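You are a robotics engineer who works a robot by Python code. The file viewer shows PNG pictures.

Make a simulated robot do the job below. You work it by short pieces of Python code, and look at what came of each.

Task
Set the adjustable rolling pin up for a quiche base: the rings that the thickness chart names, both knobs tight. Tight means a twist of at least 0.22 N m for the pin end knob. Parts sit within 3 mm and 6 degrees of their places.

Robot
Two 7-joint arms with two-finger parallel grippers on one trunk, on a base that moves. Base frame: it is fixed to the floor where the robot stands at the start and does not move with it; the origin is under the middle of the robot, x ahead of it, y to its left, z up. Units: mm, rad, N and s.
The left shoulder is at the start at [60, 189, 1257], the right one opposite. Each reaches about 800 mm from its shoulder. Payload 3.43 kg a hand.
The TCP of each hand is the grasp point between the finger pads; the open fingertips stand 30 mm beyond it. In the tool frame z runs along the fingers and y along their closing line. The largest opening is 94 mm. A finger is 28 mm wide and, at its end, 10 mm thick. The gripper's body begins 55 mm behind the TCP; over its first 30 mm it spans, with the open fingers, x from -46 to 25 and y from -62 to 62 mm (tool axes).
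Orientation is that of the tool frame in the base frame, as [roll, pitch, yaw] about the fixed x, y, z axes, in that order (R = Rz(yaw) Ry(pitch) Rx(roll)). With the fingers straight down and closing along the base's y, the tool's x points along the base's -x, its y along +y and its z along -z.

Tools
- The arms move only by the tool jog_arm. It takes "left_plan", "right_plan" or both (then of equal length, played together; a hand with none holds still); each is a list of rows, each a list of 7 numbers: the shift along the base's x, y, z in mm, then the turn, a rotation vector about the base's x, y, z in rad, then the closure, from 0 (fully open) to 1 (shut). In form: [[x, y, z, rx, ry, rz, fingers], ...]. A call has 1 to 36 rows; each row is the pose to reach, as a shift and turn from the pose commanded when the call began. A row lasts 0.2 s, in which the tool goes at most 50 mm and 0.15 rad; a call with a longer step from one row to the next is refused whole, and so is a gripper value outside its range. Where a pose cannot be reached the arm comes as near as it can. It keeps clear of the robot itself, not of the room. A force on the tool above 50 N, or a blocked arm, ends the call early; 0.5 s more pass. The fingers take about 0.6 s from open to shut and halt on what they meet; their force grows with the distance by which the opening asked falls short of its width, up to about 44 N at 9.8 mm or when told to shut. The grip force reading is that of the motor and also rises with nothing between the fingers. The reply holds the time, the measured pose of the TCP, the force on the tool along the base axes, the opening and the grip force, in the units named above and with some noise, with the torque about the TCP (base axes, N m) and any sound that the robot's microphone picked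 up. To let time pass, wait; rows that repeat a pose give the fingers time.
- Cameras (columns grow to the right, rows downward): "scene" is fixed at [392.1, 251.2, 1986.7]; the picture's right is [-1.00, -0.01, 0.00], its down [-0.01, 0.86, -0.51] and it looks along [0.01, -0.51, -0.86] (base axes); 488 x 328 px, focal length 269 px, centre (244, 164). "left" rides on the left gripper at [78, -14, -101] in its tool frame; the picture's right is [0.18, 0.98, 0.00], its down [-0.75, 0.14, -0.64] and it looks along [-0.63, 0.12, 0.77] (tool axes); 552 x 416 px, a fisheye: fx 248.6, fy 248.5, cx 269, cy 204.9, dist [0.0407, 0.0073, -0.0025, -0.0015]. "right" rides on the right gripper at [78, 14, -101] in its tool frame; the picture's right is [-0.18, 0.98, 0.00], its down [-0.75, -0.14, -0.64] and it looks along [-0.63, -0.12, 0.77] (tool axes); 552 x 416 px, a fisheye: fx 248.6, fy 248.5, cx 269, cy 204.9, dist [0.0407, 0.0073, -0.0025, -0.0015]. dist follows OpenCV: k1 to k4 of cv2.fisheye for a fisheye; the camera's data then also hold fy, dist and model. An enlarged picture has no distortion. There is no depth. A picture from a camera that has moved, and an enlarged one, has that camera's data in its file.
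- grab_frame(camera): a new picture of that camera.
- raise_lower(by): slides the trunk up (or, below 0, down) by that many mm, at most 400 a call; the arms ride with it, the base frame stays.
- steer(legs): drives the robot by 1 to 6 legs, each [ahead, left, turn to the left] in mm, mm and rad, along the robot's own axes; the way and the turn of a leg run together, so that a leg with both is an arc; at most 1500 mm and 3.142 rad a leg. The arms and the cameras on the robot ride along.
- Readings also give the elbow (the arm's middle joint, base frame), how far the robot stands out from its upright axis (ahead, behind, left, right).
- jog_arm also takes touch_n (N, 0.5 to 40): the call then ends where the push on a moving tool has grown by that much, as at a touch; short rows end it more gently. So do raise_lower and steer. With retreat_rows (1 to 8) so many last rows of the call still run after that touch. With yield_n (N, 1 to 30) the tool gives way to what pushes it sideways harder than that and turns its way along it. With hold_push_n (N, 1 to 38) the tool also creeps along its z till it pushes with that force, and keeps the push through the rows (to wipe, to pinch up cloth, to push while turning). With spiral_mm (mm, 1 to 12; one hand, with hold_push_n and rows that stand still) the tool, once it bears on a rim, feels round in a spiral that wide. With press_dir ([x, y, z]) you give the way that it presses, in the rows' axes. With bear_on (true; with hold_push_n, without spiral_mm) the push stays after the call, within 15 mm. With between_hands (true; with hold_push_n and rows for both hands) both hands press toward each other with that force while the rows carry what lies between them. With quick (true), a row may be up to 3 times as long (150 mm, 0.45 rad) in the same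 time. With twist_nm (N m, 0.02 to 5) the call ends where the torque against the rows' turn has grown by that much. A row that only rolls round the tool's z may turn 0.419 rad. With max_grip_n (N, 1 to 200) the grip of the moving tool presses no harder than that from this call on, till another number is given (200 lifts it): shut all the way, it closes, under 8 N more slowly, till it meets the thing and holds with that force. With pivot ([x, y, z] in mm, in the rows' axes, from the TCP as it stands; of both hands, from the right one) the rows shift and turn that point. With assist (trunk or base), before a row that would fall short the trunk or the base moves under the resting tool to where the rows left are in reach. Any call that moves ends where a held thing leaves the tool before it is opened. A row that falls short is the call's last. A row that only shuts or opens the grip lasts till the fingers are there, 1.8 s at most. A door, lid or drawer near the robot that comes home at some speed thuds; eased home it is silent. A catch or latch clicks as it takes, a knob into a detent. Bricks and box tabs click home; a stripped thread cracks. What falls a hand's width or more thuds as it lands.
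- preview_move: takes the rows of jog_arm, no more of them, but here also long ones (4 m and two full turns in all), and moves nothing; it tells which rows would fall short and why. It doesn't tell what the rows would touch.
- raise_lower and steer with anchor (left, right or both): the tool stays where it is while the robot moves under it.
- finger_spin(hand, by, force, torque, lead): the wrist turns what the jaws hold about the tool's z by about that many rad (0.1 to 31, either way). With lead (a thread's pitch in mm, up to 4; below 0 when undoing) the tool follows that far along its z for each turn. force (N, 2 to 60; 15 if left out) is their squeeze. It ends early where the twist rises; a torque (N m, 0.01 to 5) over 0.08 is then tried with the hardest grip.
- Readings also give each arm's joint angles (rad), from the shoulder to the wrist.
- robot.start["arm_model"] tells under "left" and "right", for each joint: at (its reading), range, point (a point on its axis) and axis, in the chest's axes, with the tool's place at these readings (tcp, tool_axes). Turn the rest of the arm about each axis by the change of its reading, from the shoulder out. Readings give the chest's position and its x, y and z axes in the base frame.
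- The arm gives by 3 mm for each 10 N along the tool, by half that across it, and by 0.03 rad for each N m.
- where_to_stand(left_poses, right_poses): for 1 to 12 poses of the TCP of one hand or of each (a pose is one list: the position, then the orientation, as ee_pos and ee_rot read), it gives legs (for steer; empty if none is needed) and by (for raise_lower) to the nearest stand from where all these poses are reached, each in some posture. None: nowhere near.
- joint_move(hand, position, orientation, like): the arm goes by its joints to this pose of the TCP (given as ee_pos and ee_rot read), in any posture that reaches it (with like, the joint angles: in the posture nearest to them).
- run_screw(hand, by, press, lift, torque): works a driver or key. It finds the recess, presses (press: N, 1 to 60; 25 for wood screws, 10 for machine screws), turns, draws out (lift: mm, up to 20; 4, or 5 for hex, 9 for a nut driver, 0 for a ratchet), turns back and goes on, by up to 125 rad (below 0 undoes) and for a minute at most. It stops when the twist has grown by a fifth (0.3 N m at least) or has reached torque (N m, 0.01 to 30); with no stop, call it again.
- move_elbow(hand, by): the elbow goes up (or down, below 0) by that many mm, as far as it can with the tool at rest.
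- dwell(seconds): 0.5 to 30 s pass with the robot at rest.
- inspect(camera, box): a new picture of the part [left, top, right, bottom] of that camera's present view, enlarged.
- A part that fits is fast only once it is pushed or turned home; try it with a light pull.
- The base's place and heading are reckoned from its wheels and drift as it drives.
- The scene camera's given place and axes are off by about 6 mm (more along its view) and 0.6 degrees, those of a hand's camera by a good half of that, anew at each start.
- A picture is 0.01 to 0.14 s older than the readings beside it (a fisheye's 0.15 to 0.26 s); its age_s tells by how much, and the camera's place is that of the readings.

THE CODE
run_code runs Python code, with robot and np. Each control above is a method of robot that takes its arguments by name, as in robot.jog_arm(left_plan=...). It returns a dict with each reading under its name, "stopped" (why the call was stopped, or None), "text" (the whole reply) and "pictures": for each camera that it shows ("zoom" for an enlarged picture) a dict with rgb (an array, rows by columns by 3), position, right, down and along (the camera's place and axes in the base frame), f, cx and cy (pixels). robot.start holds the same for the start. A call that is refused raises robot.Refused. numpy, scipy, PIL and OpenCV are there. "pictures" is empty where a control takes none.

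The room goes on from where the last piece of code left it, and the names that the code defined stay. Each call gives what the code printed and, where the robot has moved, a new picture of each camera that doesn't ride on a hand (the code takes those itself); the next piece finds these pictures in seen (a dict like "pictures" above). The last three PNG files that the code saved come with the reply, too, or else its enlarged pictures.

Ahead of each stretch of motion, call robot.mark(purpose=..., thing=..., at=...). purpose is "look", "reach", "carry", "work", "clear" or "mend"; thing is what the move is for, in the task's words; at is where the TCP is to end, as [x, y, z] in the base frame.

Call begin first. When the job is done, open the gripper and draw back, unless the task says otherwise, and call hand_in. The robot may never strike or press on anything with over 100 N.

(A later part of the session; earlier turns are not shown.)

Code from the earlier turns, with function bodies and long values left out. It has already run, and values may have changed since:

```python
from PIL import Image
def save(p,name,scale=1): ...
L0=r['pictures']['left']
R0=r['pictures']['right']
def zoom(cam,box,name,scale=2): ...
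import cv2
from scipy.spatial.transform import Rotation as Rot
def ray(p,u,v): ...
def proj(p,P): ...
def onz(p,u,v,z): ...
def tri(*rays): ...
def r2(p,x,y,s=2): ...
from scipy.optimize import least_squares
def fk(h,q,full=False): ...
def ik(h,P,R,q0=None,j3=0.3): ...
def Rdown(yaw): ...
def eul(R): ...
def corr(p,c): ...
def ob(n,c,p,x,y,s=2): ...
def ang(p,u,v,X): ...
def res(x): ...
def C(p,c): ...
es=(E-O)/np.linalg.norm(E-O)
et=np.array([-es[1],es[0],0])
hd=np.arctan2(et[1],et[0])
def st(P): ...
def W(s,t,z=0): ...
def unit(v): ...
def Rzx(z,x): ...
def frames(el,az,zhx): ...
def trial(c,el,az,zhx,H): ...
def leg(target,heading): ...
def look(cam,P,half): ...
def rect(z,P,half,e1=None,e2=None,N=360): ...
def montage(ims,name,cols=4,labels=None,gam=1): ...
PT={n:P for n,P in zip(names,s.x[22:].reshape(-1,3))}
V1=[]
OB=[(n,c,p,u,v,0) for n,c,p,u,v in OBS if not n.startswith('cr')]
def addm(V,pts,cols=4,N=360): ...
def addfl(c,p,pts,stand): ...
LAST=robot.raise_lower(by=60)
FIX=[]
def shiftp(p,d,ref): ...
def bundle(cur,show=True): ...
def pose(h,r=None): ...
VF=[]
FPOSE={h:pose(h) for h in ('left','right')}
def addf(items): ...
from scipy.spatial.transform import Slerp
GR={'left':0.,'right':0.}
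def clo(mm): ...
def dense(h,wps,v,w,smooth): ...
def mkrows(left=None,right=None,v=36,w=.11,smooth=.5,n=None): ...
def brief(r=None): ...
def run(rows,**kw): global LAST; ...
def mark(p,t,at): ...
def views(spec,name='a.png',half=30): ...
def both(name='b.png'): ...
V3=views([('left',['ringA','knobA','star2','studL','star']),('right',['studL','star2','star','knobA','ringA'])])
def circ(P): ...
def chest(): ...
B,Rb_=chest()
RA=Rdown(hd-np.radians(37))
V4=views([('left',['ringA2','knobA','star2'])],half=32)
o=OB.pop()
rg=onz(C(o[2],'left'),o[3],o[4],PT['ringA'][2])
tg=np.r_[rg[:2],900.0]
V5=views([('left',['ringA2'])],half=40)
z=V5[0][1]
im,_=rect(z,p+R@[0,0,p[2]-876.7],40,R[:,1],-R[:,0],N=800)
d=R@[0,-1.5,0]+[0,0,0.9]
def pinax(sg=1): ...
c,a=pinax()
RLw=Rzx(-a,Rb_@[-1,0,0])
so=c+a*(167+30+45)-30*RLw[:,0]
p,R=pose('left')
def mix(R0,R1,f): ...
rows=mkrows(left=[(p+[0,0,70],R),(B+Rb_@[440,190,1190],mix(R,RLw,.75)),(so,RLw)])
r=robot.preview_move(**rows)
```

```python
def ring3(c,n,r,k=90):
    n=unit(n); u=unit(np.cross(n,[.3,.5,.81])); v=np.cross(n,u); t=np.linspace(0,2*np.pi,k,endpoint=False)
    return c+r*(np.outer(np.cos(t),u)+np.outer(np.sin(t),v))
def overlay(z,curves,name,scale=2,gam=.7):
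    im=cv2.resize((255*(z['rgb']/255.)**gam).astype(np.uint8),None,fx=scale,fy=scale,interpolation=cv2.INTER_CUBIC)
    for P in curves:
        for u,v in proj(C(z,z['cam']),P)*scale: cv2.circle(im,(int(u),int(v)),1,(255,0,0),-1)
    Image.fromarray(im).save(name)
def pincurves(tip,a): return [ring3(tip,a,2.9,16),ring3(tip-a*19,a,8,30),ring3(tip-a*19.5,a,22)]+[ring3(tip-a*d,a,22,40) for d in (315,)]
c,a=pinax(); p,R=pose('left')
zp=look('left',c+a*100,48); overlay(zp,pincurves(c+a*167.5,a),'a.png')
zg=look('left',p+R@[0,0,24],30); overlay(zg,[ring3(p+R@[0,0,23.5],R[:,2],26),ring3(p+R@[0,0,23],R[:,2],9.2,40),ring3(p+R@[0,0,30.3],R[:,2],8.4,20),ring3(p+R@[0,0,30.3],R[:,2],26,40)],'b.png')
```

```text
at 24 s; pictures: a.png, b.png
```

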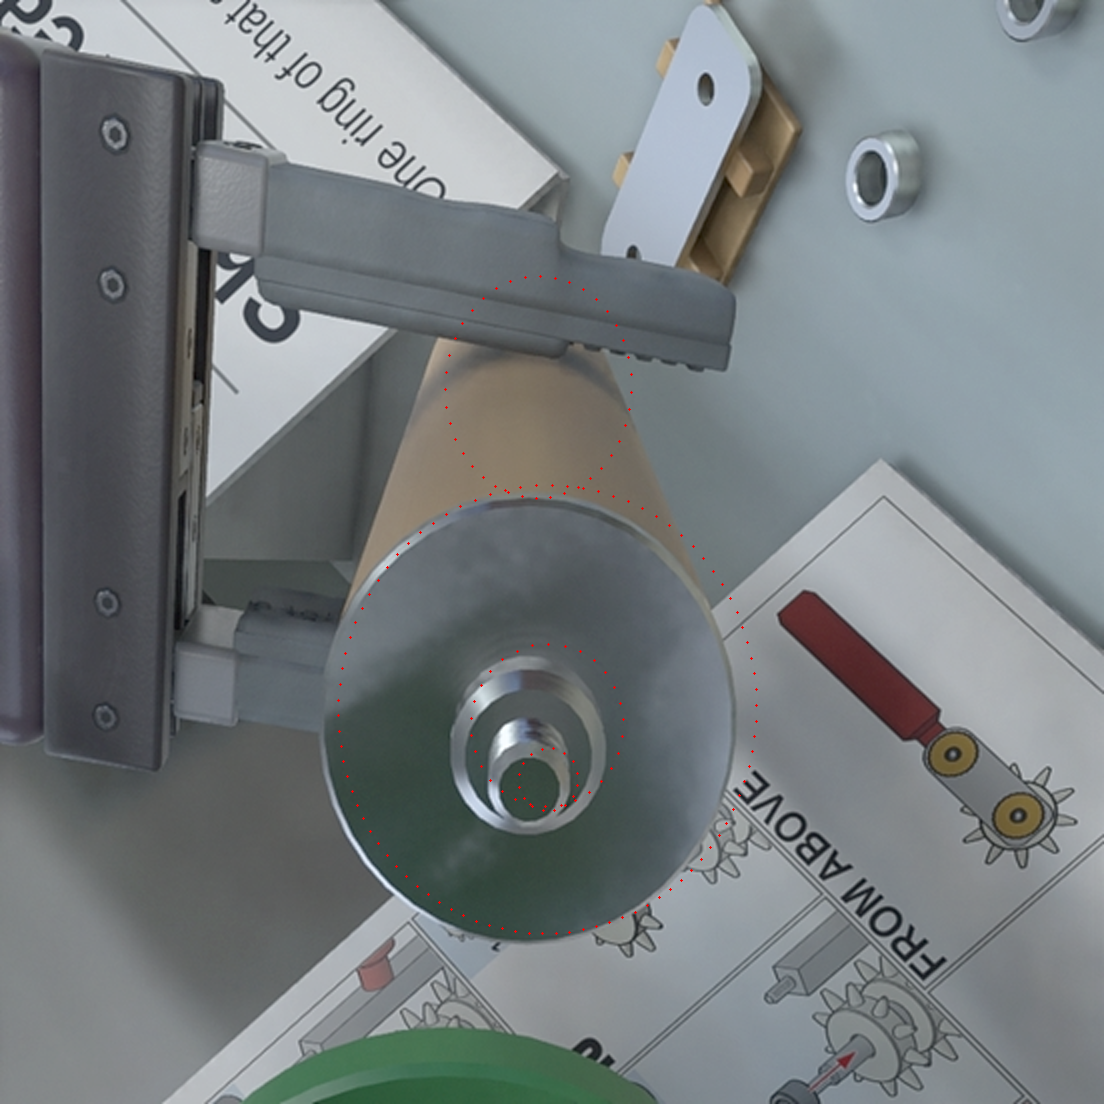

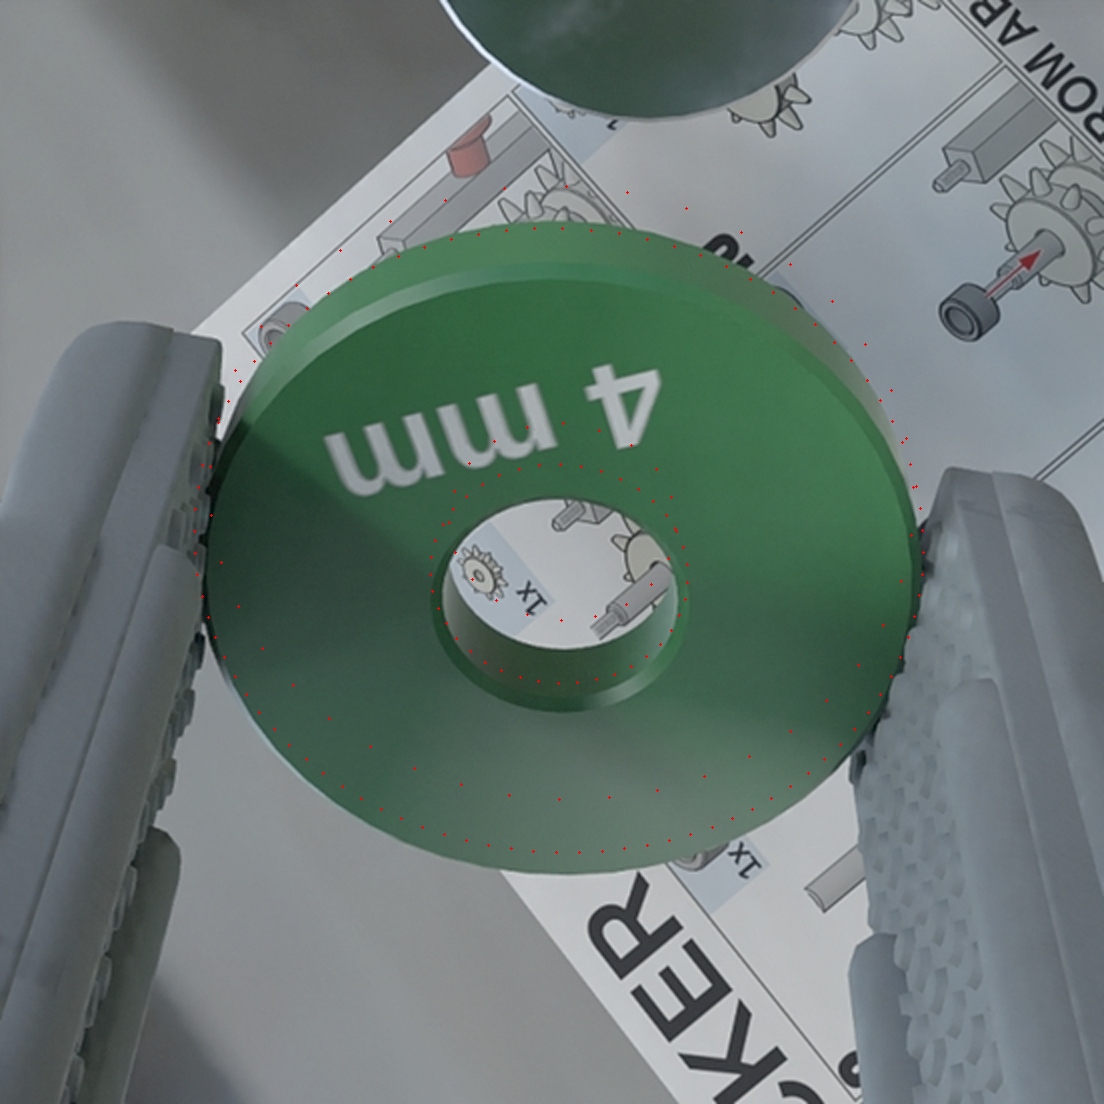

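```python
def onplane(z,x,y,P,n,s=2):
    o,d=ray(C(z,z['cam']),x/s,y/s); return o+d*((P-o)@n)/(d@n)
def fitc(z,sets,P0,n0,sP=(5,5,2),sn=.03,lines=()):
    # sets: (offset along n, radius, [pixels]); radius 0 means centre point
    F=Rzx(n0,[.3,.5,.81])
    def un(x): return P0+F@x[:3],unit(n0+F[:,:2]@x[3:5])
    def f(x):
        P,n=un(x); out=list(x[:3]/np.array(sP))+list(x[3:5]/sn)
        for off,r,pts in sets:
            for px in pts:
                Q=onplane(z,*px,P+n*off,n)-(P+n*off)
                out+=[(np.linalg.norm(Q)-r)/.2] if r else list(Q/.2)
        for r,pts in lines:
            for px in pts:
                o,d=ray(C(z,z['cam']),px[0]/2,px[1]/2); out.append((abs((o-P)@unit(np.cross(d,n)))-r)/.3)
        return np.array(out)
    s=least_squares(f,np.zeros(5),x_scale=[1,1,1,.01,.01]); print('res',s.fun[5:].round(1)); return un(s.x)
tip,ax=fitc(zp,[(0,0,[(530,788)]),(-20,22,[(320,720),(345,828),(420,913),(525,941),(640,902),(715,815),(735,720)])],c+a*167.5,a,lines=[(22,[(438,340),(380,502),(605,355),(670,507)])],sn=.01)
pr,Rr=pose('right')
print('tip in right',Rr.T@(tip-pr),Rr.T@ax,'in left',R.T@(tip-p),R.T@ax)
rc,rn=fitc(zg,[(0.7,26,[(560,875),(400,843),(280,760),(720,843),(850,750),(560,261),(400,290),(720,295),(204,570),(920,570)]),(0,9.2,[(431,600),(690,600),(562,713),(562,494)]),(7.3,8.4,[(560,649),(490,630),(640,624)])],p+R@[0,0,23],R[:,2])
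print('ring',R.T@(rc-p),R.T@rn)
```

```text
res [-0.3  0.6 -0.7 -0.8  0.1  1.6  0.1 -1.2  0.4 -0.4 -0.   0.3 -0.1  0.6]
tip in right [168.154   0.957  -1.819] [ 1.    -0.005  0.008] in left [30.078  0.807 73.182] [ 0.012  0.004 -1.   ]
res [-0.8 -0.2 -0.  -1.  -0.4  0.2  0.8  0.  -1.2  0.6  1.2  0.8  1.1  0.3
  0.4  1.7  1. ]
ring [-2.726  0.588 23.581] [-0.021 -0.024  0.999]
at 24 s; pictures: none, as the robot has not moved
```

```python
TIP_R={1:Rr.T@(tip-pr)}; AX_R={1:Rr.T@ax}
def pintip(sg=1):
    p,R=pose('right'); return p+R@TIP_R[sg],R@AX_R[sg]
def align(R,n_tool,a):
    u=R@n_tool; v=np.cross(u,-a); return Rot.from_rotvec(v/np.linalg.norm(v)*np.arcsin(np.linalg.norm(v))).as_matrix()@R
rc_t=R.T@(rc-p); rn_t=R.T@rn
Rt=align(R,unit(rn_t*.7+np.array([0,0,.3])),ax)
def ringpose(d): return tip+ax*d-Rt@rc_t     # d: ring's outer face beyond the stud tip
mark('carry','4 mm ring',ringpose(-12))
run(mkrows(left=[(ringpose(27),Rt),(ringpose(1),Rt)],v=16,smooth=.5))
p,R=pose('left'); t2,a2=pintip(); print('tip in left',R.T@(t2-p),R.T@a2,'ring',rc_t)
zg=look('left',p+R@[0,0,24],30); overlay(zg,[ring3(p+R@rc_t,R@rn_t,9.2,40),ring3(t2,a2,2.9,16)],'a.png')
```

```text
t 25.4 stopped: None {"left joints allow a turn about the tool's z of": [1.745, -4.538]}
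  left [536.8, -155.8, 1207.7] [-2.263, 0.27, 2.64] F [-0.1, -0.1, 0.4] T [-0.01, 0.02, -0.05] open 50.7 43.9 q [0.056, -0.033, 0.782, 1.998, 1.714, 0.787, -1.415]
  right [495.0, -304.6, 1090.4] [2.823, -0.649, 1.294] F [-1.1, 0.1, -4.1] T [0.02, -0.01, 0.0] open 48.3 43.9 q [0.03, 0.646, 0.637, 1.297, 0.976, 0.906, 0.346]
tip in left [-1.684 -1.877 25.842] [ 0.015  0.019 -1.   ] ring [-2.726  0.588 23.581]
at 25 s; pictures: scene, a.png
```

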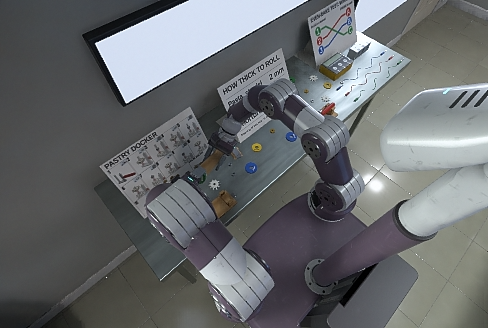

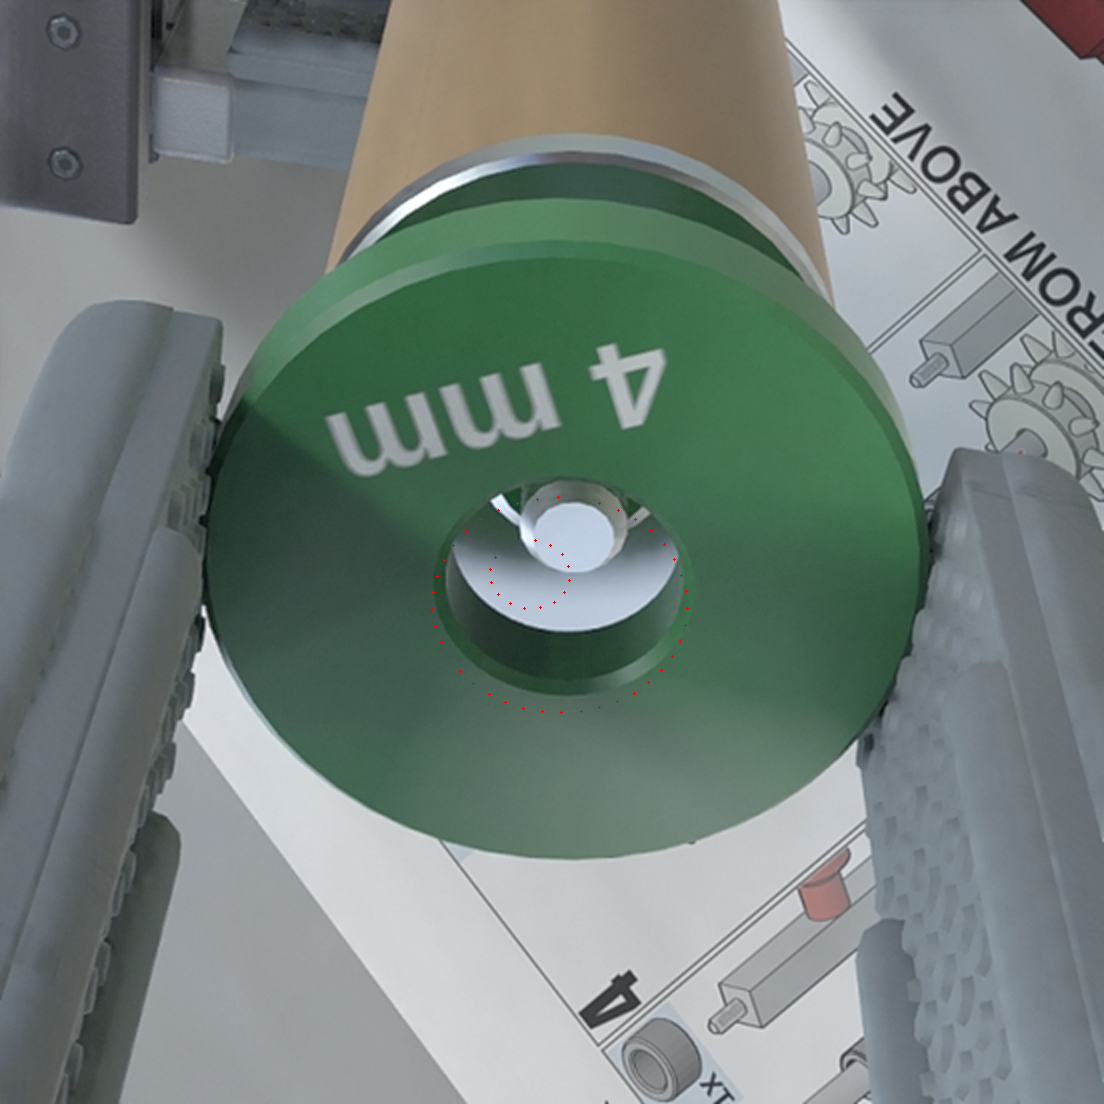

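```python
r=robot.grab_frame(camera='left'); print(r.keys(), r['text'])
def camT(p):
    M=np.array([p['right'],p['down'],p['along']],float).T; U,_,Vt=np.linalg.svd(M); return np.array(p['position'],float),U@Vt
MOUNT={}
for h,pic in (('left',L0),('right',R0)):
    p_,R_=pose(h,robot.start); o,M=camT(pic); print(h,R_.T@(o-p_),(R_.T@M).T.ravel())
    p2,R2=FPOSE[h]; o2,M2=camT(VF[0 if h=='left' else 2][1]); print(h,R2.T@(o2-p2),(R2.T@M2).T.ravel())
    MOUNT[h]=(R2.T@(o2-p2),R2.T@M2)
def tool(z):
    o,M=camT(z); t,Q=MOUNT[z['cam']]; R=M@Q.T; return o-R@t,R
def now(h):
    z=robot.grab_frame(camera=h)['pictures'][h]; z['cam']=h; return tool(z)
for i in range(3): p_,R_=now('left'); print(p_,eul(R_))
print(tool(zg)[0],tool(zp)[0],now('right')[0],eul(now('right')[1]))
```

```text
dict_keys(['stopped', 'text', 'taken', 'pictures']) taken
left [  77.823  -13.816 -101.23 ] [ 0.184  0.983  0.001 -0.753  0.141 -0.642 -0.632  0.117  0.766]
left [  79.181  -14.786 -100.354] [ 0.186  0.983 -0.001 -0.753  0.142 -0.642 -0.631  0.12   0.766]
right [  75.796   11.685 -101.556] [-0.183  0.983  0.001 -0.753 -0.14  -0.643 -0.632 -0.119  0.766]
right [  76.679   13.288 -100.692] [-0.181  0.984 -0.002 -0.754 -0.14  -0.641 -0.631 -0.114  0.767]
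[ 538.053 -155.405 1208.188] [-2.262  0.272  2.637]
[ 538.053 -155.405 1208.188] [-2.262  0.272  2.637]
[ 538.053 -155.405 1208.188] [-2.262  0.272  2.637]
[ 538.053 -155.405 1208.188] [ 576.246 -135.882 1247.275] [ 495.525 -305.178 1091.557] [ 2.83  -0.649  1.288]
at 25 s; pictures: none, as the robot has not moved
```

```python
for h,sg in (('left',1),('right',-1)):
    al=unit([-0.6318,0.1182*sg,0.7660]); ri=unit([0.184*sg,0.983,0]); ri=unit(ri-al*(ri@al)); MOUNT[h]=(np.array([78,-14*sg,-101.]),np.column_stack([ri,np.cross(al,ri),al]))
def cmp(z,p_,R_):
    q,Q=tool(z); print(z['cam'],'cam-read world',q-p_,'tool',R_.T@(q-p_),'rot',Rot.from_matrix(R_.T@Q).as_rotvec())
L0['cam']='left';R0['cam']='right'
cmp(L0,*pose('left',robot.start)); cmp(VF[0][1],*FPOSE['left'])
E_=lambda e:Rot.from_euler('xyz',e).as_matrix()
cmp(V1[0][1],np.array([700.7,-76.4,1078.6]),E_([-3.141,-0.003,2.322]))
cmp(V3[0][1],np.array([701.3,-5.1,952.6]),E_([-3.139,0.003,2.323]))
cmp(V4[0][1],np.array([698.6,-82.4,940.8]),E_([-3.141,-0.003,1.684]))
cmp(V5[0][1],np.array([701.0,-83.6,899.6]),E_([3.138,0.006,1.676]))
cmp(zp,np.array([573.5,-135.3,1246.3]),E_([-2.247,0.269,2.645])); cmp(zg,*pose('left'))
cmp(R0,*pose('right',robot.start)); cmp(VF[2][1],*FPOSE['right'])
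q,Q=tool(zg)
rc,rn=fitc(zg,[(0.7,26,[(570,860),(400,823),(720,830),(560,241),(206,550),(927,555)]),(0,9.2,[(435,582),(695,582),(566,695),(566,476)]),(7.3,8.4,[(565,632)])],q+Q@[-2,0,23],Q[:,2],sn=.02)
print('ring',Q.T@(rc-q),Q.T@rn)
t3,a3=fitc(zg,[(0,0,[(573,537)]),(-20,22,[(575,152),(450,182),(700,180)])],t2,a2,lines=[(22,[(390,0),(329,260),(781,0),(830,290)])],sn=.01)
print('tip',Q.T@(t3-q),Q.T@a3,'world',t3,tip,a3,ax,'tip-ring',Q.T@(t3-rc))
```

```text
left cam-read world [0.142 0.036 0.183] tool [-0.142  0.036 -0.183] rot [0.001 0.    0.   ]
left cam-read world [-1.293  0.552 -0.69 ] tool [ 1.284 -0.568  0.694] rot [-0.001  0.001 -0.002]
left cam-read world [ 0.133  0.962 -0.37 ] tool [0.611 0.754 0.371] rot [-0.001 -0.001 -0.002]
left cam-read world [-0.307  0.745 -0.015] tool [0.754 0.285 0.012] rot [0.001 0.003 0.   ]
left cam-read world [-0.139 -0.412 -1.093] tool [-0.397 -0.184  1.092] rot [-0.001  0.002  0.001]
left cam-read world [-2.583 -0.141  0.119] tool [ 0.13  -2.583 -0.129] rot [-0.002  0.004  0.001]
left cam-read world [ 1.228 -0.779  0.641] tool [-1.569 -0.244 -0.068] rot [ 0.001  0.    -0.001]
left cam-read world [-0.262  0.207  0.138] tool [ 0.28  -0.135 -0.184] rot [0.001 0.002 0.001]
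right cam-read world [ 2.179 -2.362  0.538] tool [-2.176 -2.364 -0.541] rot [ 0.001  0.    -0.001]
right cam-read world [ 0.712 -1.031 -0.445] tool [-1.241 -0.183  0.442] rot [-0.003  0.001 -0.004]
res [ 0.1 -0.1 -1.1  0.5 -0.9  0.1  1.1  0.6  0.8  0.3  0.9]
ring [-1.473  0.895 24.1  ] [-0.013 -0.009  1.   ]
res [-1.9  0.6 -0.1 -0.7 -1.7 -0.4  1.2  0.7  1.4 -0.1]
tip [-1.593  1.285 30.818] [ 0.007  0.014 -1.   ] world [ 531.638 -179.063 1188.368] [ 531.901 -177.104 1193.546] [0.224 0.766 0.602] [0.217 0.772 0.597] tip-ring [-0.12   0.39   6.719]
at 25 s; pictures: none, as the robot has not moved
```

```python
FIX[:]=[(h,z,u,v,tool(z)[0]+tool(z)[1]@(FPOSE[h][1].T@(X-FPOSE[h][0])),sg) for h,z,u,v,X,sg in FIX]
bundle(1)
q,Q=now('left'); zg=look('left',q+Q@[0,0,24],30); q,Q=tool(zg); print(q)
overlay(zg,[ring3(t3,a3,2.9,16)],'a.png')
```

```text
chi2 170.18768313760432 115 grid [363.051 503.984  -2.392 402.685] drift [-0.302  1.658 -0.008]
scene [0.106 1.038 0.48 ] [ 3.89  -3.098 -1.485] sd [0.105 0.11  0.113] [2.607 2.41  3.127]
left [ 0.533  0.011 -0.481] [ 4.845 -1.903 -5.312] sd [0.077 0.082 0.061] [0.302 0.28  0.486]
right [-0.081  0.235 -0.113] [1.94  2.592 2.377] sd [0.076 0.069 0.065] [0.267 0.262 0.41 ]
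blue [ 340.419 -389.607  882.451] [597.535 117.743 882.451] [0.889 2.354 3.842]
knobA [ 704.259 -138.703  898.713] [160.469 183.363 898.713] [0.291 0.491 0.688]
ringA [699.663  -4.495 877.144] [ 72.074  82.273 877.144] [0.631 0.421 1.264]
spacer [ 439.671 -410.267  882.161] [539.222 200.674 882.161] [1.191 1.702 2.569]
star [ 509.935 -302.997  880.023] [414.608 170.421 880.023] [0.504 0.73  0.964]
star2 [ 652.185 -201.123  879.614] [241.146 193.319 879.614] [0.322 0.4   0.65 ]
studL [639.612 -46.15  920.011] [144.377  71.62  920.011] [0.303 0.36  0.7  ]
studR [ 394.819 -274.233  923.66 ] [478.958  70.732 923.66 ] [0.966 0.886 2.428]
[ 536.538 -155.593 1207.838]
at 25 s; pictures: a.png
```

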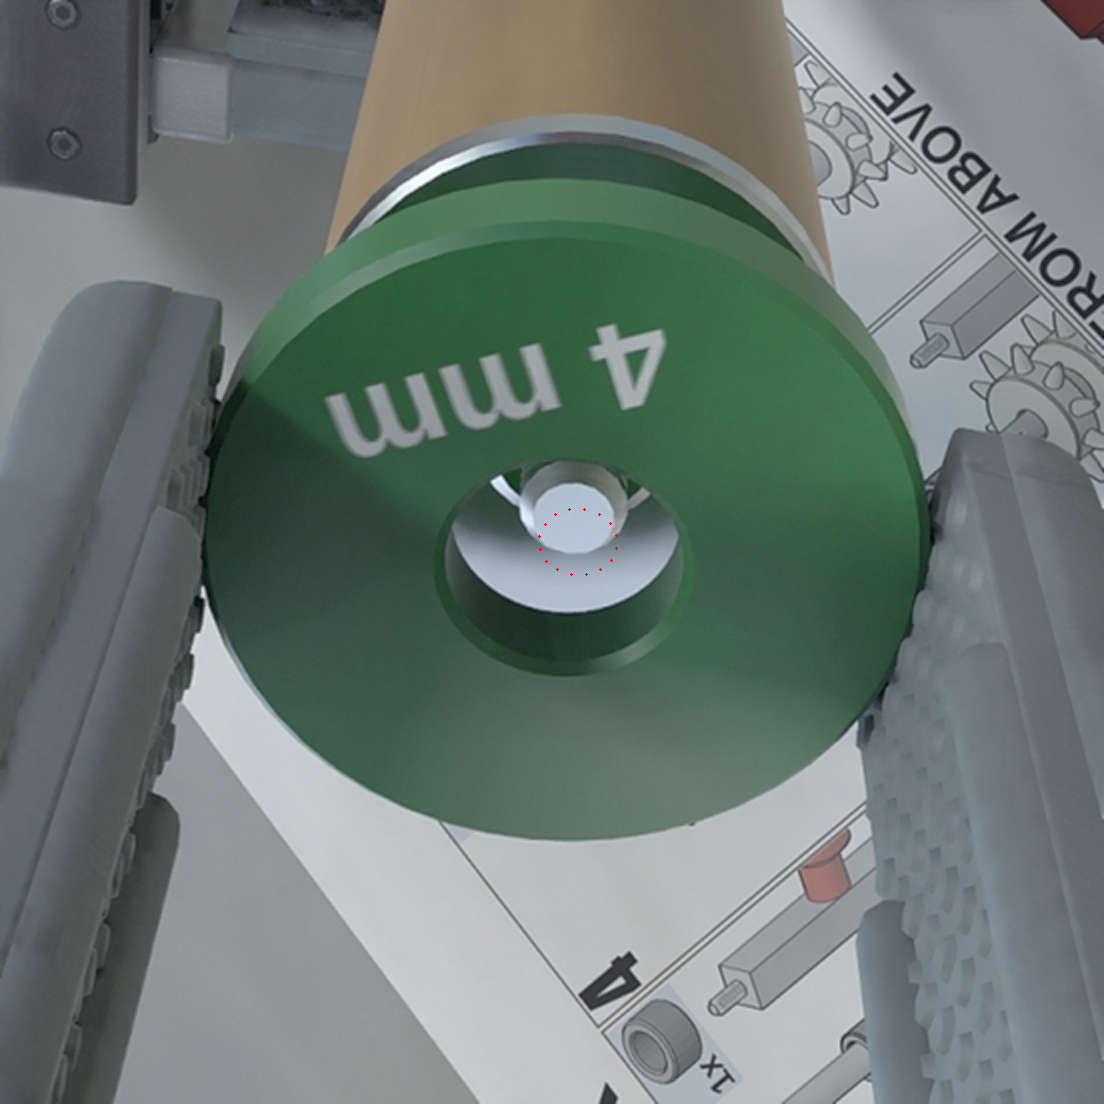

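```python
from scipy.ndimage import map_coordinates
def snap(z,pts,nrm,w=7):
    im=cv2.GaussianBlur(z['rgb'].astype(np.float32),(0,0),.6); out=[]
    for (x,y),n in zip(pts,nrm):
        n=unit(n); t=np.arange(-w,w+.01,.25); g=0
        for o in (-3,0,3):
            X=(x+t*n[0]-o*n[1])/2-.5; Y=(y+t*n[1]+o*n[0])/2-.5
            g=g+np.gradient(np.stack([map_coordinates(im[...,k],[Y,X],order=3,mode='nearest') for k in range(3)],1),axis=0)
        k=np.argmax(np.linalg.norm(g,axis=1)); out.append((x+t[k]*n[0],y+t[k]*n[1]))
    return out
def seg(z,A,B_,k=6):
    A=np.array(A,float);B_=np.array(B_,float); d=B_-A
    return snap(z,[A+d*f for f in np.linspace(0,1,k)],[[-d[1],d[0]]]*k)
def rad(z,c,pts,w=6): return snap(z,pts,[np.array(p_)-c for p_ in pts],w)
pr,Rr=now('right')
t1,a1=fitc(zp,[(0,0,[(530,788)]),(-20,22,rad(zp,np.array([528,720.]),[(320,720),(345,828),(420,913),(525,941),(640,902),(715,815),(735,720)]))],tip,ax,sP=(5,5,10),lines=[(22,seg(zp,(436,346),(350,590))+seg(zp,(608,362),(705,588)))],sn=.02)
print(t1,a1,Rr.T@(t1-pr),Rr.T@a1)
t3,a3=fitc(zg,[(0,0,[(573,518)]),(-20,22,[(575,133)])],t2,a2,sP=(5,5,10),lines=[(22,seg(zg,(384,8),(330,236))+seg(zg,(785,8),(828,262)))],sn=.02)
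print(t3,a3,Rr.T@(t3-pr),Rr.T@a3)
rc,rn=fitc(zg,[(0.7,26,rad(zg,np.array([566,540.]),[(570,841),(400,804),(720,812),(290,735),(835,730)])+[(560,221)]),(7.3,26,rad(zg,np.array([566,540.]),[(570,179),(400,214),(270,310),(750,224),(870,337)])),(0,9.2,[(435,563),(695,563),(566,676),(566,457)]),(7.3,8.4,[(565,613)])],q+Q@[-2,0,23],Q[:,2],sP=(5,5,10),sn=.02)
print('ring',Q.T@(rc-q),Q.T@rn,'tip',Q.T@(t3-q),Q.T@a3, 'tip1',Q.T@(t1-q))
print(tri(ray(C(zp,'left'),265,394),ray(C(zg,'left'),286.5,259)))
```

```text
res [-1.4  0.5 -0.1 -1.5 -0.6  0.   1.7 -0.1  1.2 -2.1 -0.4  0.4  0.2  0.5
  0.6  0.6 -0.   0.1  0.1  0.5  0.3 -0.7]
[ 530.722 -178.869 1192.228] [0.219 0.772 0.597] [166.545  -0.369  -1.612] [ 1.    -0.004  0.009]
res [-1.   0.4 -0.1 -1.7 -0.   0.1  0.2  0.3  0.5  0.6  0.   0.   0.3  0.3
  0.5  0.5]
[ 530.177 -179.747 1187.814] [0.23  0.763 0.604] [163.086  -1.546   1.071] [1.    0.01  0.005]
res [ 0.2  0.1 -0.  -1.1 -1.3 -0.1 -0.   0.4  0.6  0.2  0.3  0.2  0.7  0.8
 -0.1  1.3]
ring [ 0.285  0.126 23.977] [-0.008 -0.008  1.   ] tip [-0.53   0.67  32.002] [ 0.     0.015 -1.   ] tip1 [-1.759 -1.939 28.504]
(array([ 531.411, -186.282, 1185.796]), [1.328976276338202, 1.3289762763382365])
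at 25 s; pictures: none, as the robot has not moved
```

```python
lat=Q@[-0.8,0.4,0]
def line(h,ds,g=None): return {h+'_plan':[[float(x) for x in d]+[0,0,0,GR[h] if g is None else g] for d in ds]}
mark('carry','4 mm ring',q+lat-a3*21)
run(line('left',[lat*min(1,d/8)-a3*d for d in (4,8,11,14,17,19,21,22.5)]),touch_n=6)
q2,Q2=now('left'); print(Q.T@(q2-q))
zg2=look('left',q2+Q2@[0,0,24],30); overlay(zg2,[],'a.png')
```

```text
t 27.3 stopped: stopped in row 7 (left hand): the force on the tool changed by as much as was asked; the commanded pose now lies on the row's line, as far along as the tool got {"left joints allow a turn about the tool's z of": [1.745, -4.538], 'stopped in row 7 (left hand)': "the force on the tool changed by as much as was asked; the commanded pose now lies on the row's line, as far along as the tool got"}
  left [534.7, -168.0, 1198.5] [-2.259, 0.271, 2.645] F [0.7, 1.1, 0.7] T [-0.02, -0.01, -0.01] open 50.7 43.8 q [0.017, -0.005, 0.81, 1.955, 1.77, 0.775, -1.44]
  right [493.8, -305.3, 1090.2] [2.829, -0.65, 1.285] F [-0.9, -0.8, -4.5] T [0.06, -0.06, 0.01] open 48.3 43.4 q [0.033, 0.651, 0.635, 1.293, 0.972, 0.908, 0.353]
[-1.346  0.324 15.212]
at 27 s; pictures: scene, a.png
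```

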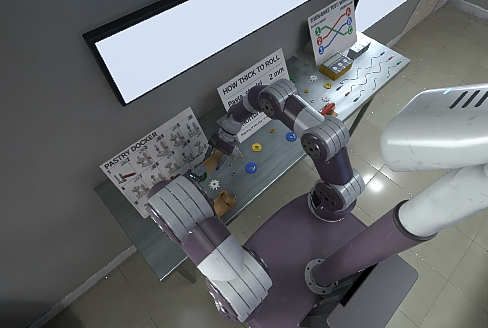

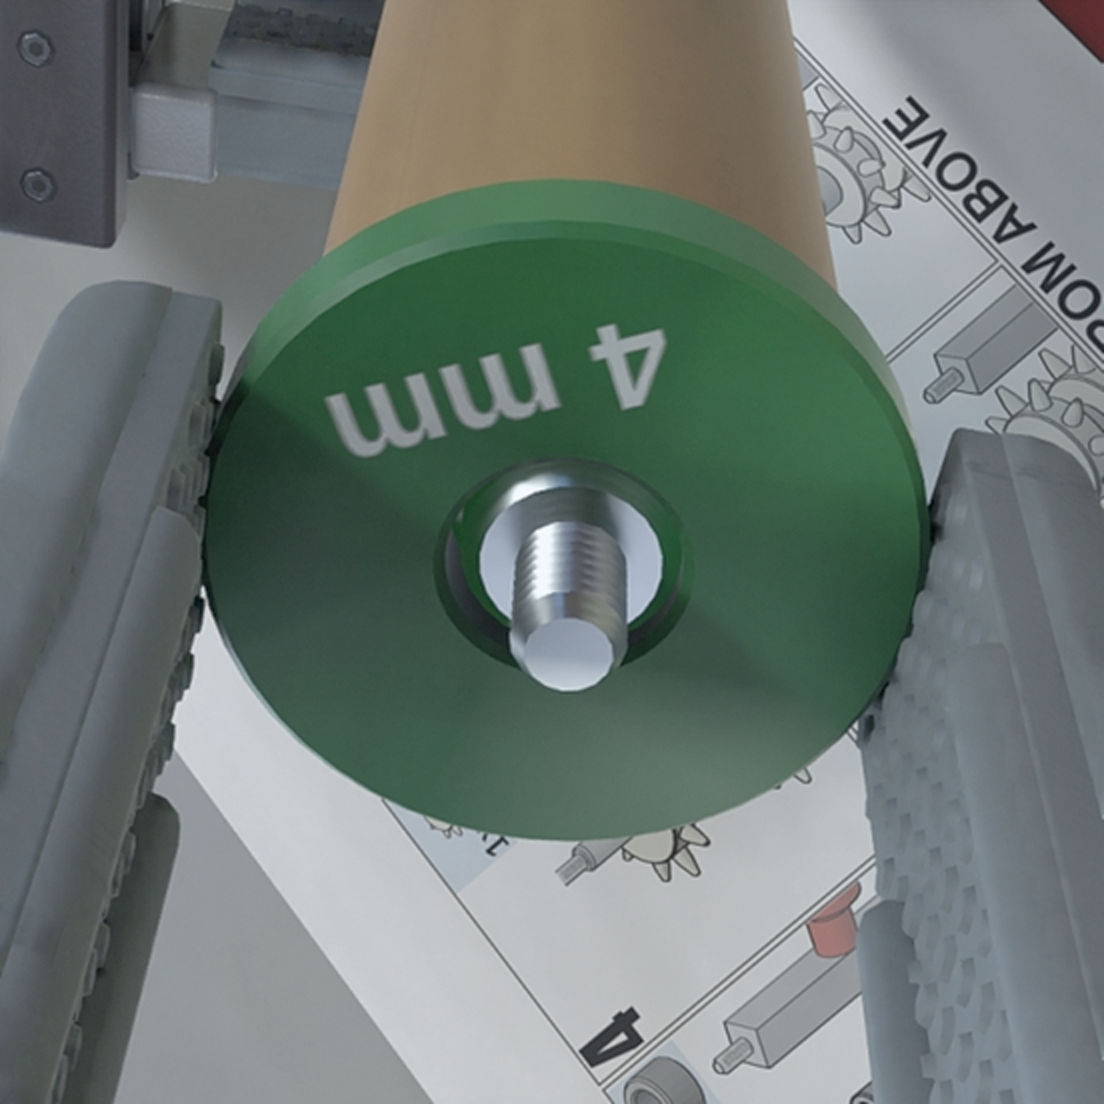

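```python
rc_t=Q.T@(rc-q)
o,d=ray(C(zg2,'left'),568/2,654/2); o=Q2.T@(o-q2); d=Q2.T@d; tt=o+d*(rc_t[0]-o[0])/d[0]; print('tip',tt)
o,d=ray(C(zg2,'left'),572/2,564/2); o=Q2.T@(o-q2); d=Q2.T@d; print('hub',o+d*(rc_t[0]-o[0])/d[0])
for r_ in (22,21.7,21.4):
    t4,a4=fitc(zg2,[(0,0,[(568,654)])],q2+Q2@tt,a3,sP=(5,5,10),lines=[(r_,seg(zg2,(383,8),(328,238))+seg(zg2,(791,8),(834,268)))],sn=.02); print(r_,Q2.T@(t4-q2),Q2.T@a4)
pr,Rr=now('right'); tipA=q2+Q2@tt; print(Rr.T@(tipA-pr)); axA=unit(a3+a1)
RK=Rdown(hd+np.radians(140)); hk=PT['knobA']+[0,0,58]
p,R=pose('left')
GR['left']=clo(66)
rows=mkrows(left=[(p+axA*45,R),(B+Rb_@[480,190,1130],mix(R,RK,.6)),(hk,RK,clo(52))],w=.13,smooth=.5)
GR['left']=1.
rows['left_plan']=[[0,0,0,0,0,0,clo(66)]]+rows['left_plan']
print(np.array(rows['left_plan'])); print(robot.preview_move(**rows)['text'])
```

```text
tip [ 0.285  0.699 13.774]
hub [ 0.285  0.653 24.867]
res [ 0.   0.1 -0.1 -0.1  0.  -0.   0.   0.   0.1 -1.   2.2 -0.6 -0.5  0.1
 -0.3]
22 [ 0.345  0.669 13.685] [-0.008  0.011 -1.   ]
res [ 0.   0.1 -0.1 -0.1  0.  -0.   0.   0.1  0.1 -1.   2.2 -0.6 -0.5  0.1
 -0.2]
21.7 [ 1.416  0.53  12.175] [-0.009  0.011 -1.   ]
res [ 0.   0.1 -0.1 -0.1  0.  -0.   0.   0.1  0.1 -1.   2.1 -0.6 -0.5  0.1
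 -0.2]
21.4 [ 2.488  0.392 10.663] [-0.009  0.011 -1.   ]
[166.255  -1.966   1.519]
[[   0.       0.       0.       0.       0.       0.       0.298]
 [   2.628    8.728    6.765    0.       0.       0.001    0.298]
 [   8.168   24.313   18.151    0.004    0.004    0.01     0.298]
 [  18.451   34.761   20.398    0.029    0.033    0.08     0.298]
 [  30.082   36.363   12.499    0.068    0.076    0.188    0.298]
 [  41.795   37.434    3.991    0.108    0.121    0.298    0.298]
 [  53.508   38.503   -4.52     0.147    0.166    0.408    0.298]
 [  65.221   39.572  -13.03     0.187    0.211    0.519    0.298]
 [  76.934   40.641  -21.54     0.227    0.256    0.629    0.298]
 [  88.647   41.71   -30.05     0.267    0.301    0.739    0.298]
 [ 100.36    42.779  -38.561    0.306    0.346    0.849    0.298]
 [ 112.072   43.848  -47.071    0.346    0.39     0.96     0.298]
 [ 123.783   44.916  -55.585    0.386    0.435    1.07     0.298]
 [ 135.151   45.839  -64.73     0.426    0.48     1.18     0.298]
 [ 142.973   45.261  -80.39     0.465    0.525    1.29     0.307]
 [ 147.108   43.123 -102.829    0.505    0.57     1.401    0.327]
 [ 150.852   40.82  -125.985    0.545    0.615    1.511    0.347]
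 [ 154.593   38.515 -149.145    0.585    0.659    1.621    0.367]
 [ 158.334   36.211 -172.306    0.625    0.704    1.731    0.387]
 [ 162.076   33.906 -195.466    0.664    0.749    1.842    0.407]
 [ 165.817   31.601 -218.627    0.704    0.794    1.952    0.427]
 [ 168.312   30.065 -234.067    0.731    0.824    2.025    0.44 ]
 [ 169.559   29.297 -241.787    0.744    0.839    2.062    0.447]]
every row is in reach
at 27 s; pictures: scene
```

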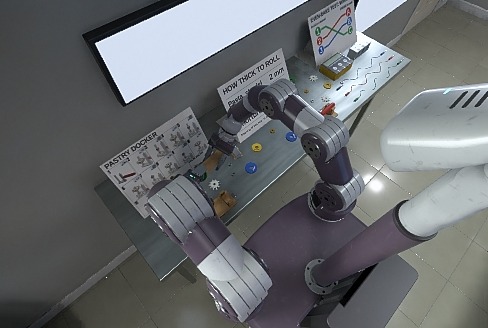

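```python
def handpts(g,h='left'):
    w=94*(1-g)/2; P=[[x,s*(w+t),z] for x in (-14,0,14) for s in (-1,1) for t in (0,12) for z in (30,10,-20,-50)]
    P+=[[x,y,z] for x in (-46,-10,25) for y in (-62,-30,0,30,62) for z in (-55,-85)]
    P+=[[78+x,(-14 if h=='left' else 14)+y,-101+z] for x in (-20,30) for y in (-20,20) for z in (-30,15)]
    return np.array(P,float)
def clear(rows,tip,a,gmin=None):
    p,R=pose('left'); out=[]
    for r in rows['left_plan']:
        X=p+r[:3]+handpts(r[6] if gmin is None else gmin)@(Rot.from_rotvec(r[3:6]).as_matrix()@R).T
        s_=(X-tip)@a; rr=np.linalg.norm(X-tip-np.outer(s_,a),axis=1)
        out.append(round(float(np.min(np.hypot(np.maximum(0,rr-26),np.maximum(0,np.maximum(s_,-s_-380)))))))
    return out
cl=clear(rows,tipA,axA); print(cl)
if min(cl[3:])>12:
    mark('clear','4 mm ring',p+axA*45)
    run({'left_plan':rows['left_plan'][:1]})
    mark('reach','pin end knob',hk)
    run({'left_plan':rows['left_plan'][1:]})
```

```text
[7, 7, 15, 25, 21, 18, 18, 30, 47, 64, 73, 64, 59, 49, 40, 42, 55, 69, 92, 117, 135, 146, 151]
t 27.8 stopped: None {'left_mean force': [-0.01, 0.26, 0.17], 'right_mean force': [-0.03, 0.03, -3.74], "left joints allow a turn about the tool's z of": [1.745, -4.538]}
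  left [534.6, -168.1, 1198.6] [-2.26, 0.272, 2.644] F [-0.4, 0.9, 0.2] T [0.02, 0.01, 0.03] open 65.5 0.1 q [0.016, -0.005, 0.808, 1.957, 1.768, 0.775, -1.438]
  right [493.9, -305.2, 1090.3] [2.829, -0.65, 1.285] F [-0.2, -0.4, -4.1] T [-0.02, 0.06, 0.02] open 48.3 44.1 q [0.031, 0.651, 0.635, 1.293, 0.972, 0.906, 0.353]
t 32.7 stopped: None {"left joints allow a turn about the tool's z of": [5.411, -0.524]}
  left [703.3, -137.0, 956.9] [3.138, 0.002, -1.515] F [-0.2, 0.3, 0.3] T [0.01, 0.02, 0.02] open 52.5 0.0 q [0.021, 1.299, -0.18, 1.628, 0.002, 0.394, 2.419]
  right [494.0, -305.4, 1090.2] [2.829, -0.65, 1.285] F [1.2, 0.9, -3.9] T [-0.01, -0.02, -0.01] open 48.3 44.1 q [0.031, 0.648, 0.637, 1.299, 0.974, 0.904, 0.349]
at 33 s; pictures: scene
```

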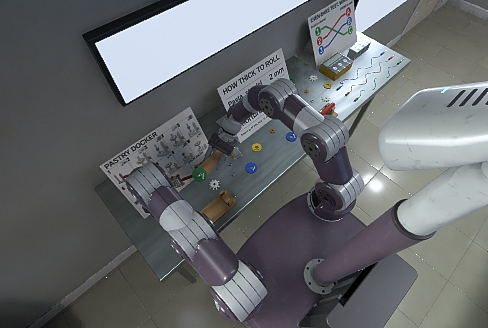

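```python
V6=views([('left',['knobA','star2'])],half=32); _=both()
z=look('scene',tipA,60); save(z,'c.png',2)
```

```text
at 33 s; pictures: a.png, b.png, c.png
```

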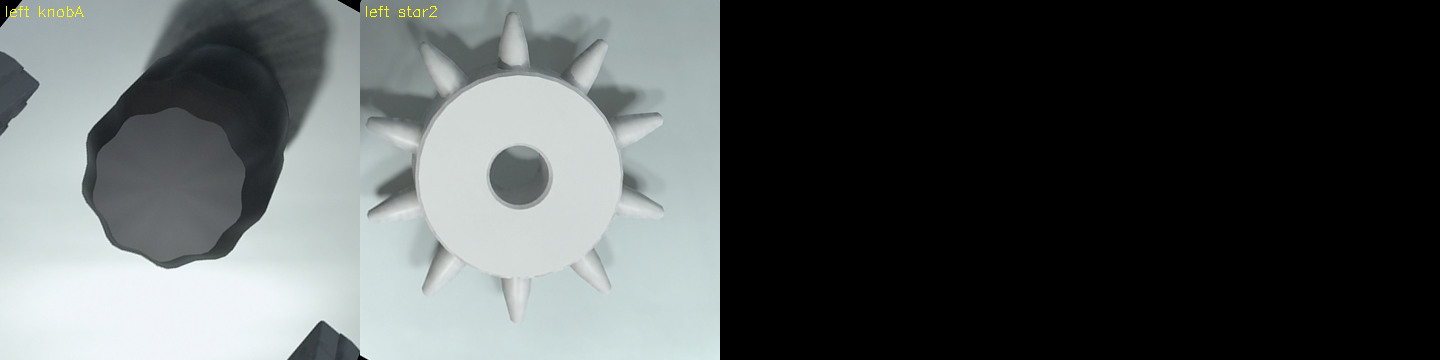

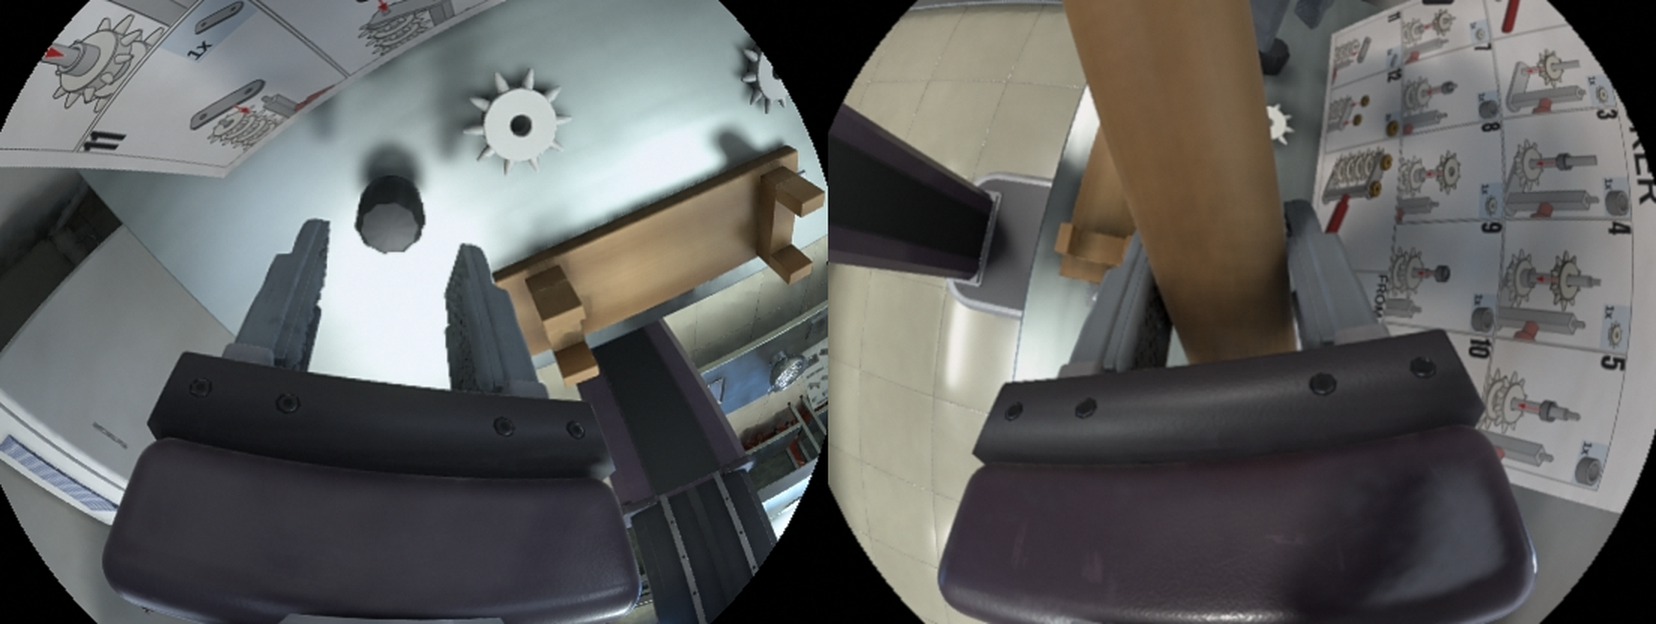

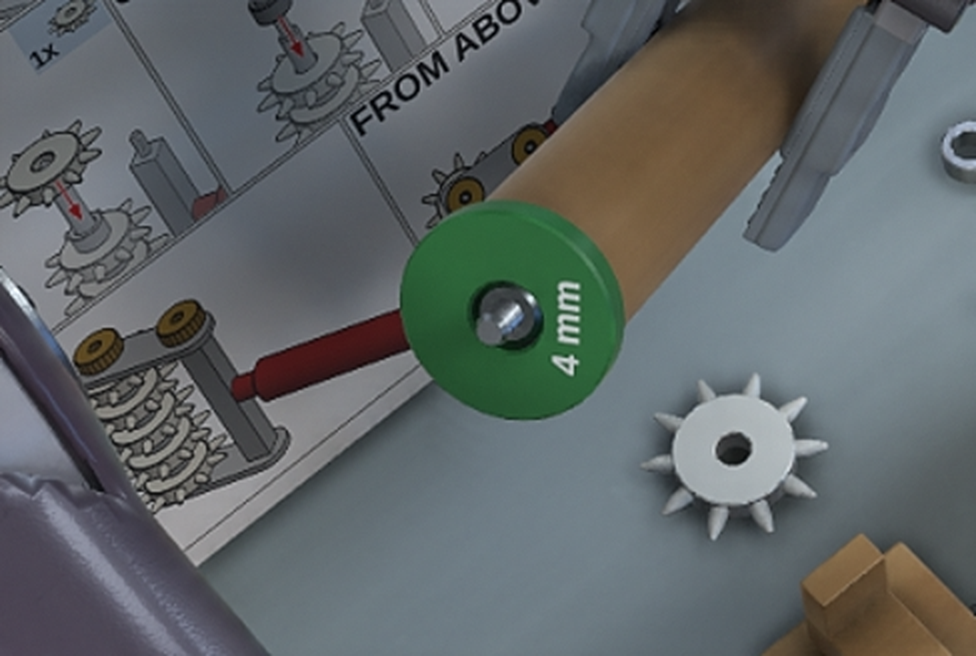

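```python
addm(V6,[(520,176),(169,184)]); o=OB[-1]; bundle(1,False); print(PT['knobA'],PT['star2'],PT['ringA'])
kn=onz(C(o[2],'left'),o[3],o[4],PT['knobA'][2]); print(kn)
_pose=pose
def pose(h,r=None): return now(h) if r is None else _pose(h,r)
tg=np.r_[kn[:2],907.0]
mark('reach','pin end knob',tg)
run(mkrows(left=[(tg,RK,clo(48))],v=22))
```

```text
chi2 241.78229841593026 119 grid [361.992 503.436  -2.39  402.867] drift [ 0.483  1.866 -0.01 ]
scene [0.067 0.979 0.412] [ 4.637 -3.788 -3.363] sd [0.106 0.111 0.112] [2.613 2.401 3.086]
left [ 0.529  0.235 -0.519] [ 4.744 -1.931 -6.108] sd [0.08  0.075 0.067] [0.28  0.287 0.434]
right [-0.074  0.38  -0.155] [1.528 2.62  2.084] sd [0.084 0.058 0.067] [0.249 0.284 0.431]
[ 704.719 -137.59   899.517] [ 653.152 -200.218  879.496] [699.602  -3.348 877.856]
[ 704.786 -137.585  899.517]
t 34.1 stopped: None {"left joints allow a turn about the tool's z of": [5.411, -0.524]}
  left [703.9, -137.6, 906.8] [3.138, 0.002, -1.517] F [-0.6, -0.8, -0.8] T [0.03, 0.01, 0.0] open 49.2 0.0 q [0.021, 1.431, -0.159, 1.504, 0.002, 0.365, 2.417]
  right [494.0, -305.3, 1090.2] [2.829, -0.65, 1.285] F [0.0, 0.5, -4.2] T [0.0, 0.01, -0.01] open 48.3 43.6 q [0.031, 0.648, 0.637, 1.299, 0.974, 0.904, 0.349]
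at 34 s; pictures: scene
```

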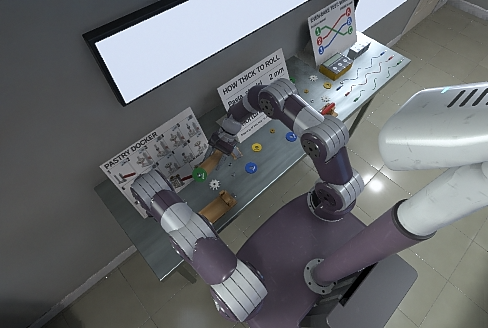

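```python
def knobview(zt,name='a.png'):
    p,R=pose('left'); z=look('left',p+R@[0,0,zt+12],32)
    im,_=rect(z,p+R@[0,0,zt],40,R[:,1],-R[:,0],N=800); im=(255*(im/255.)**.55).astype(np.uint8); cv2.circle(im,(400,400),135,(255,0,0),1); cv2.drawMarker(im,(400,400),(255,0,0)); Image.fromarray(im).save(name); return z
p,R=pose('left'); print(p,p[2]-PT['knobA'][2]); z=knobview(p[2]-PT['knobA'][2])
```

```text
[ 704.527 -137.496  907.189] 7.672745227244491
at 34 s; pictures: a.png
```

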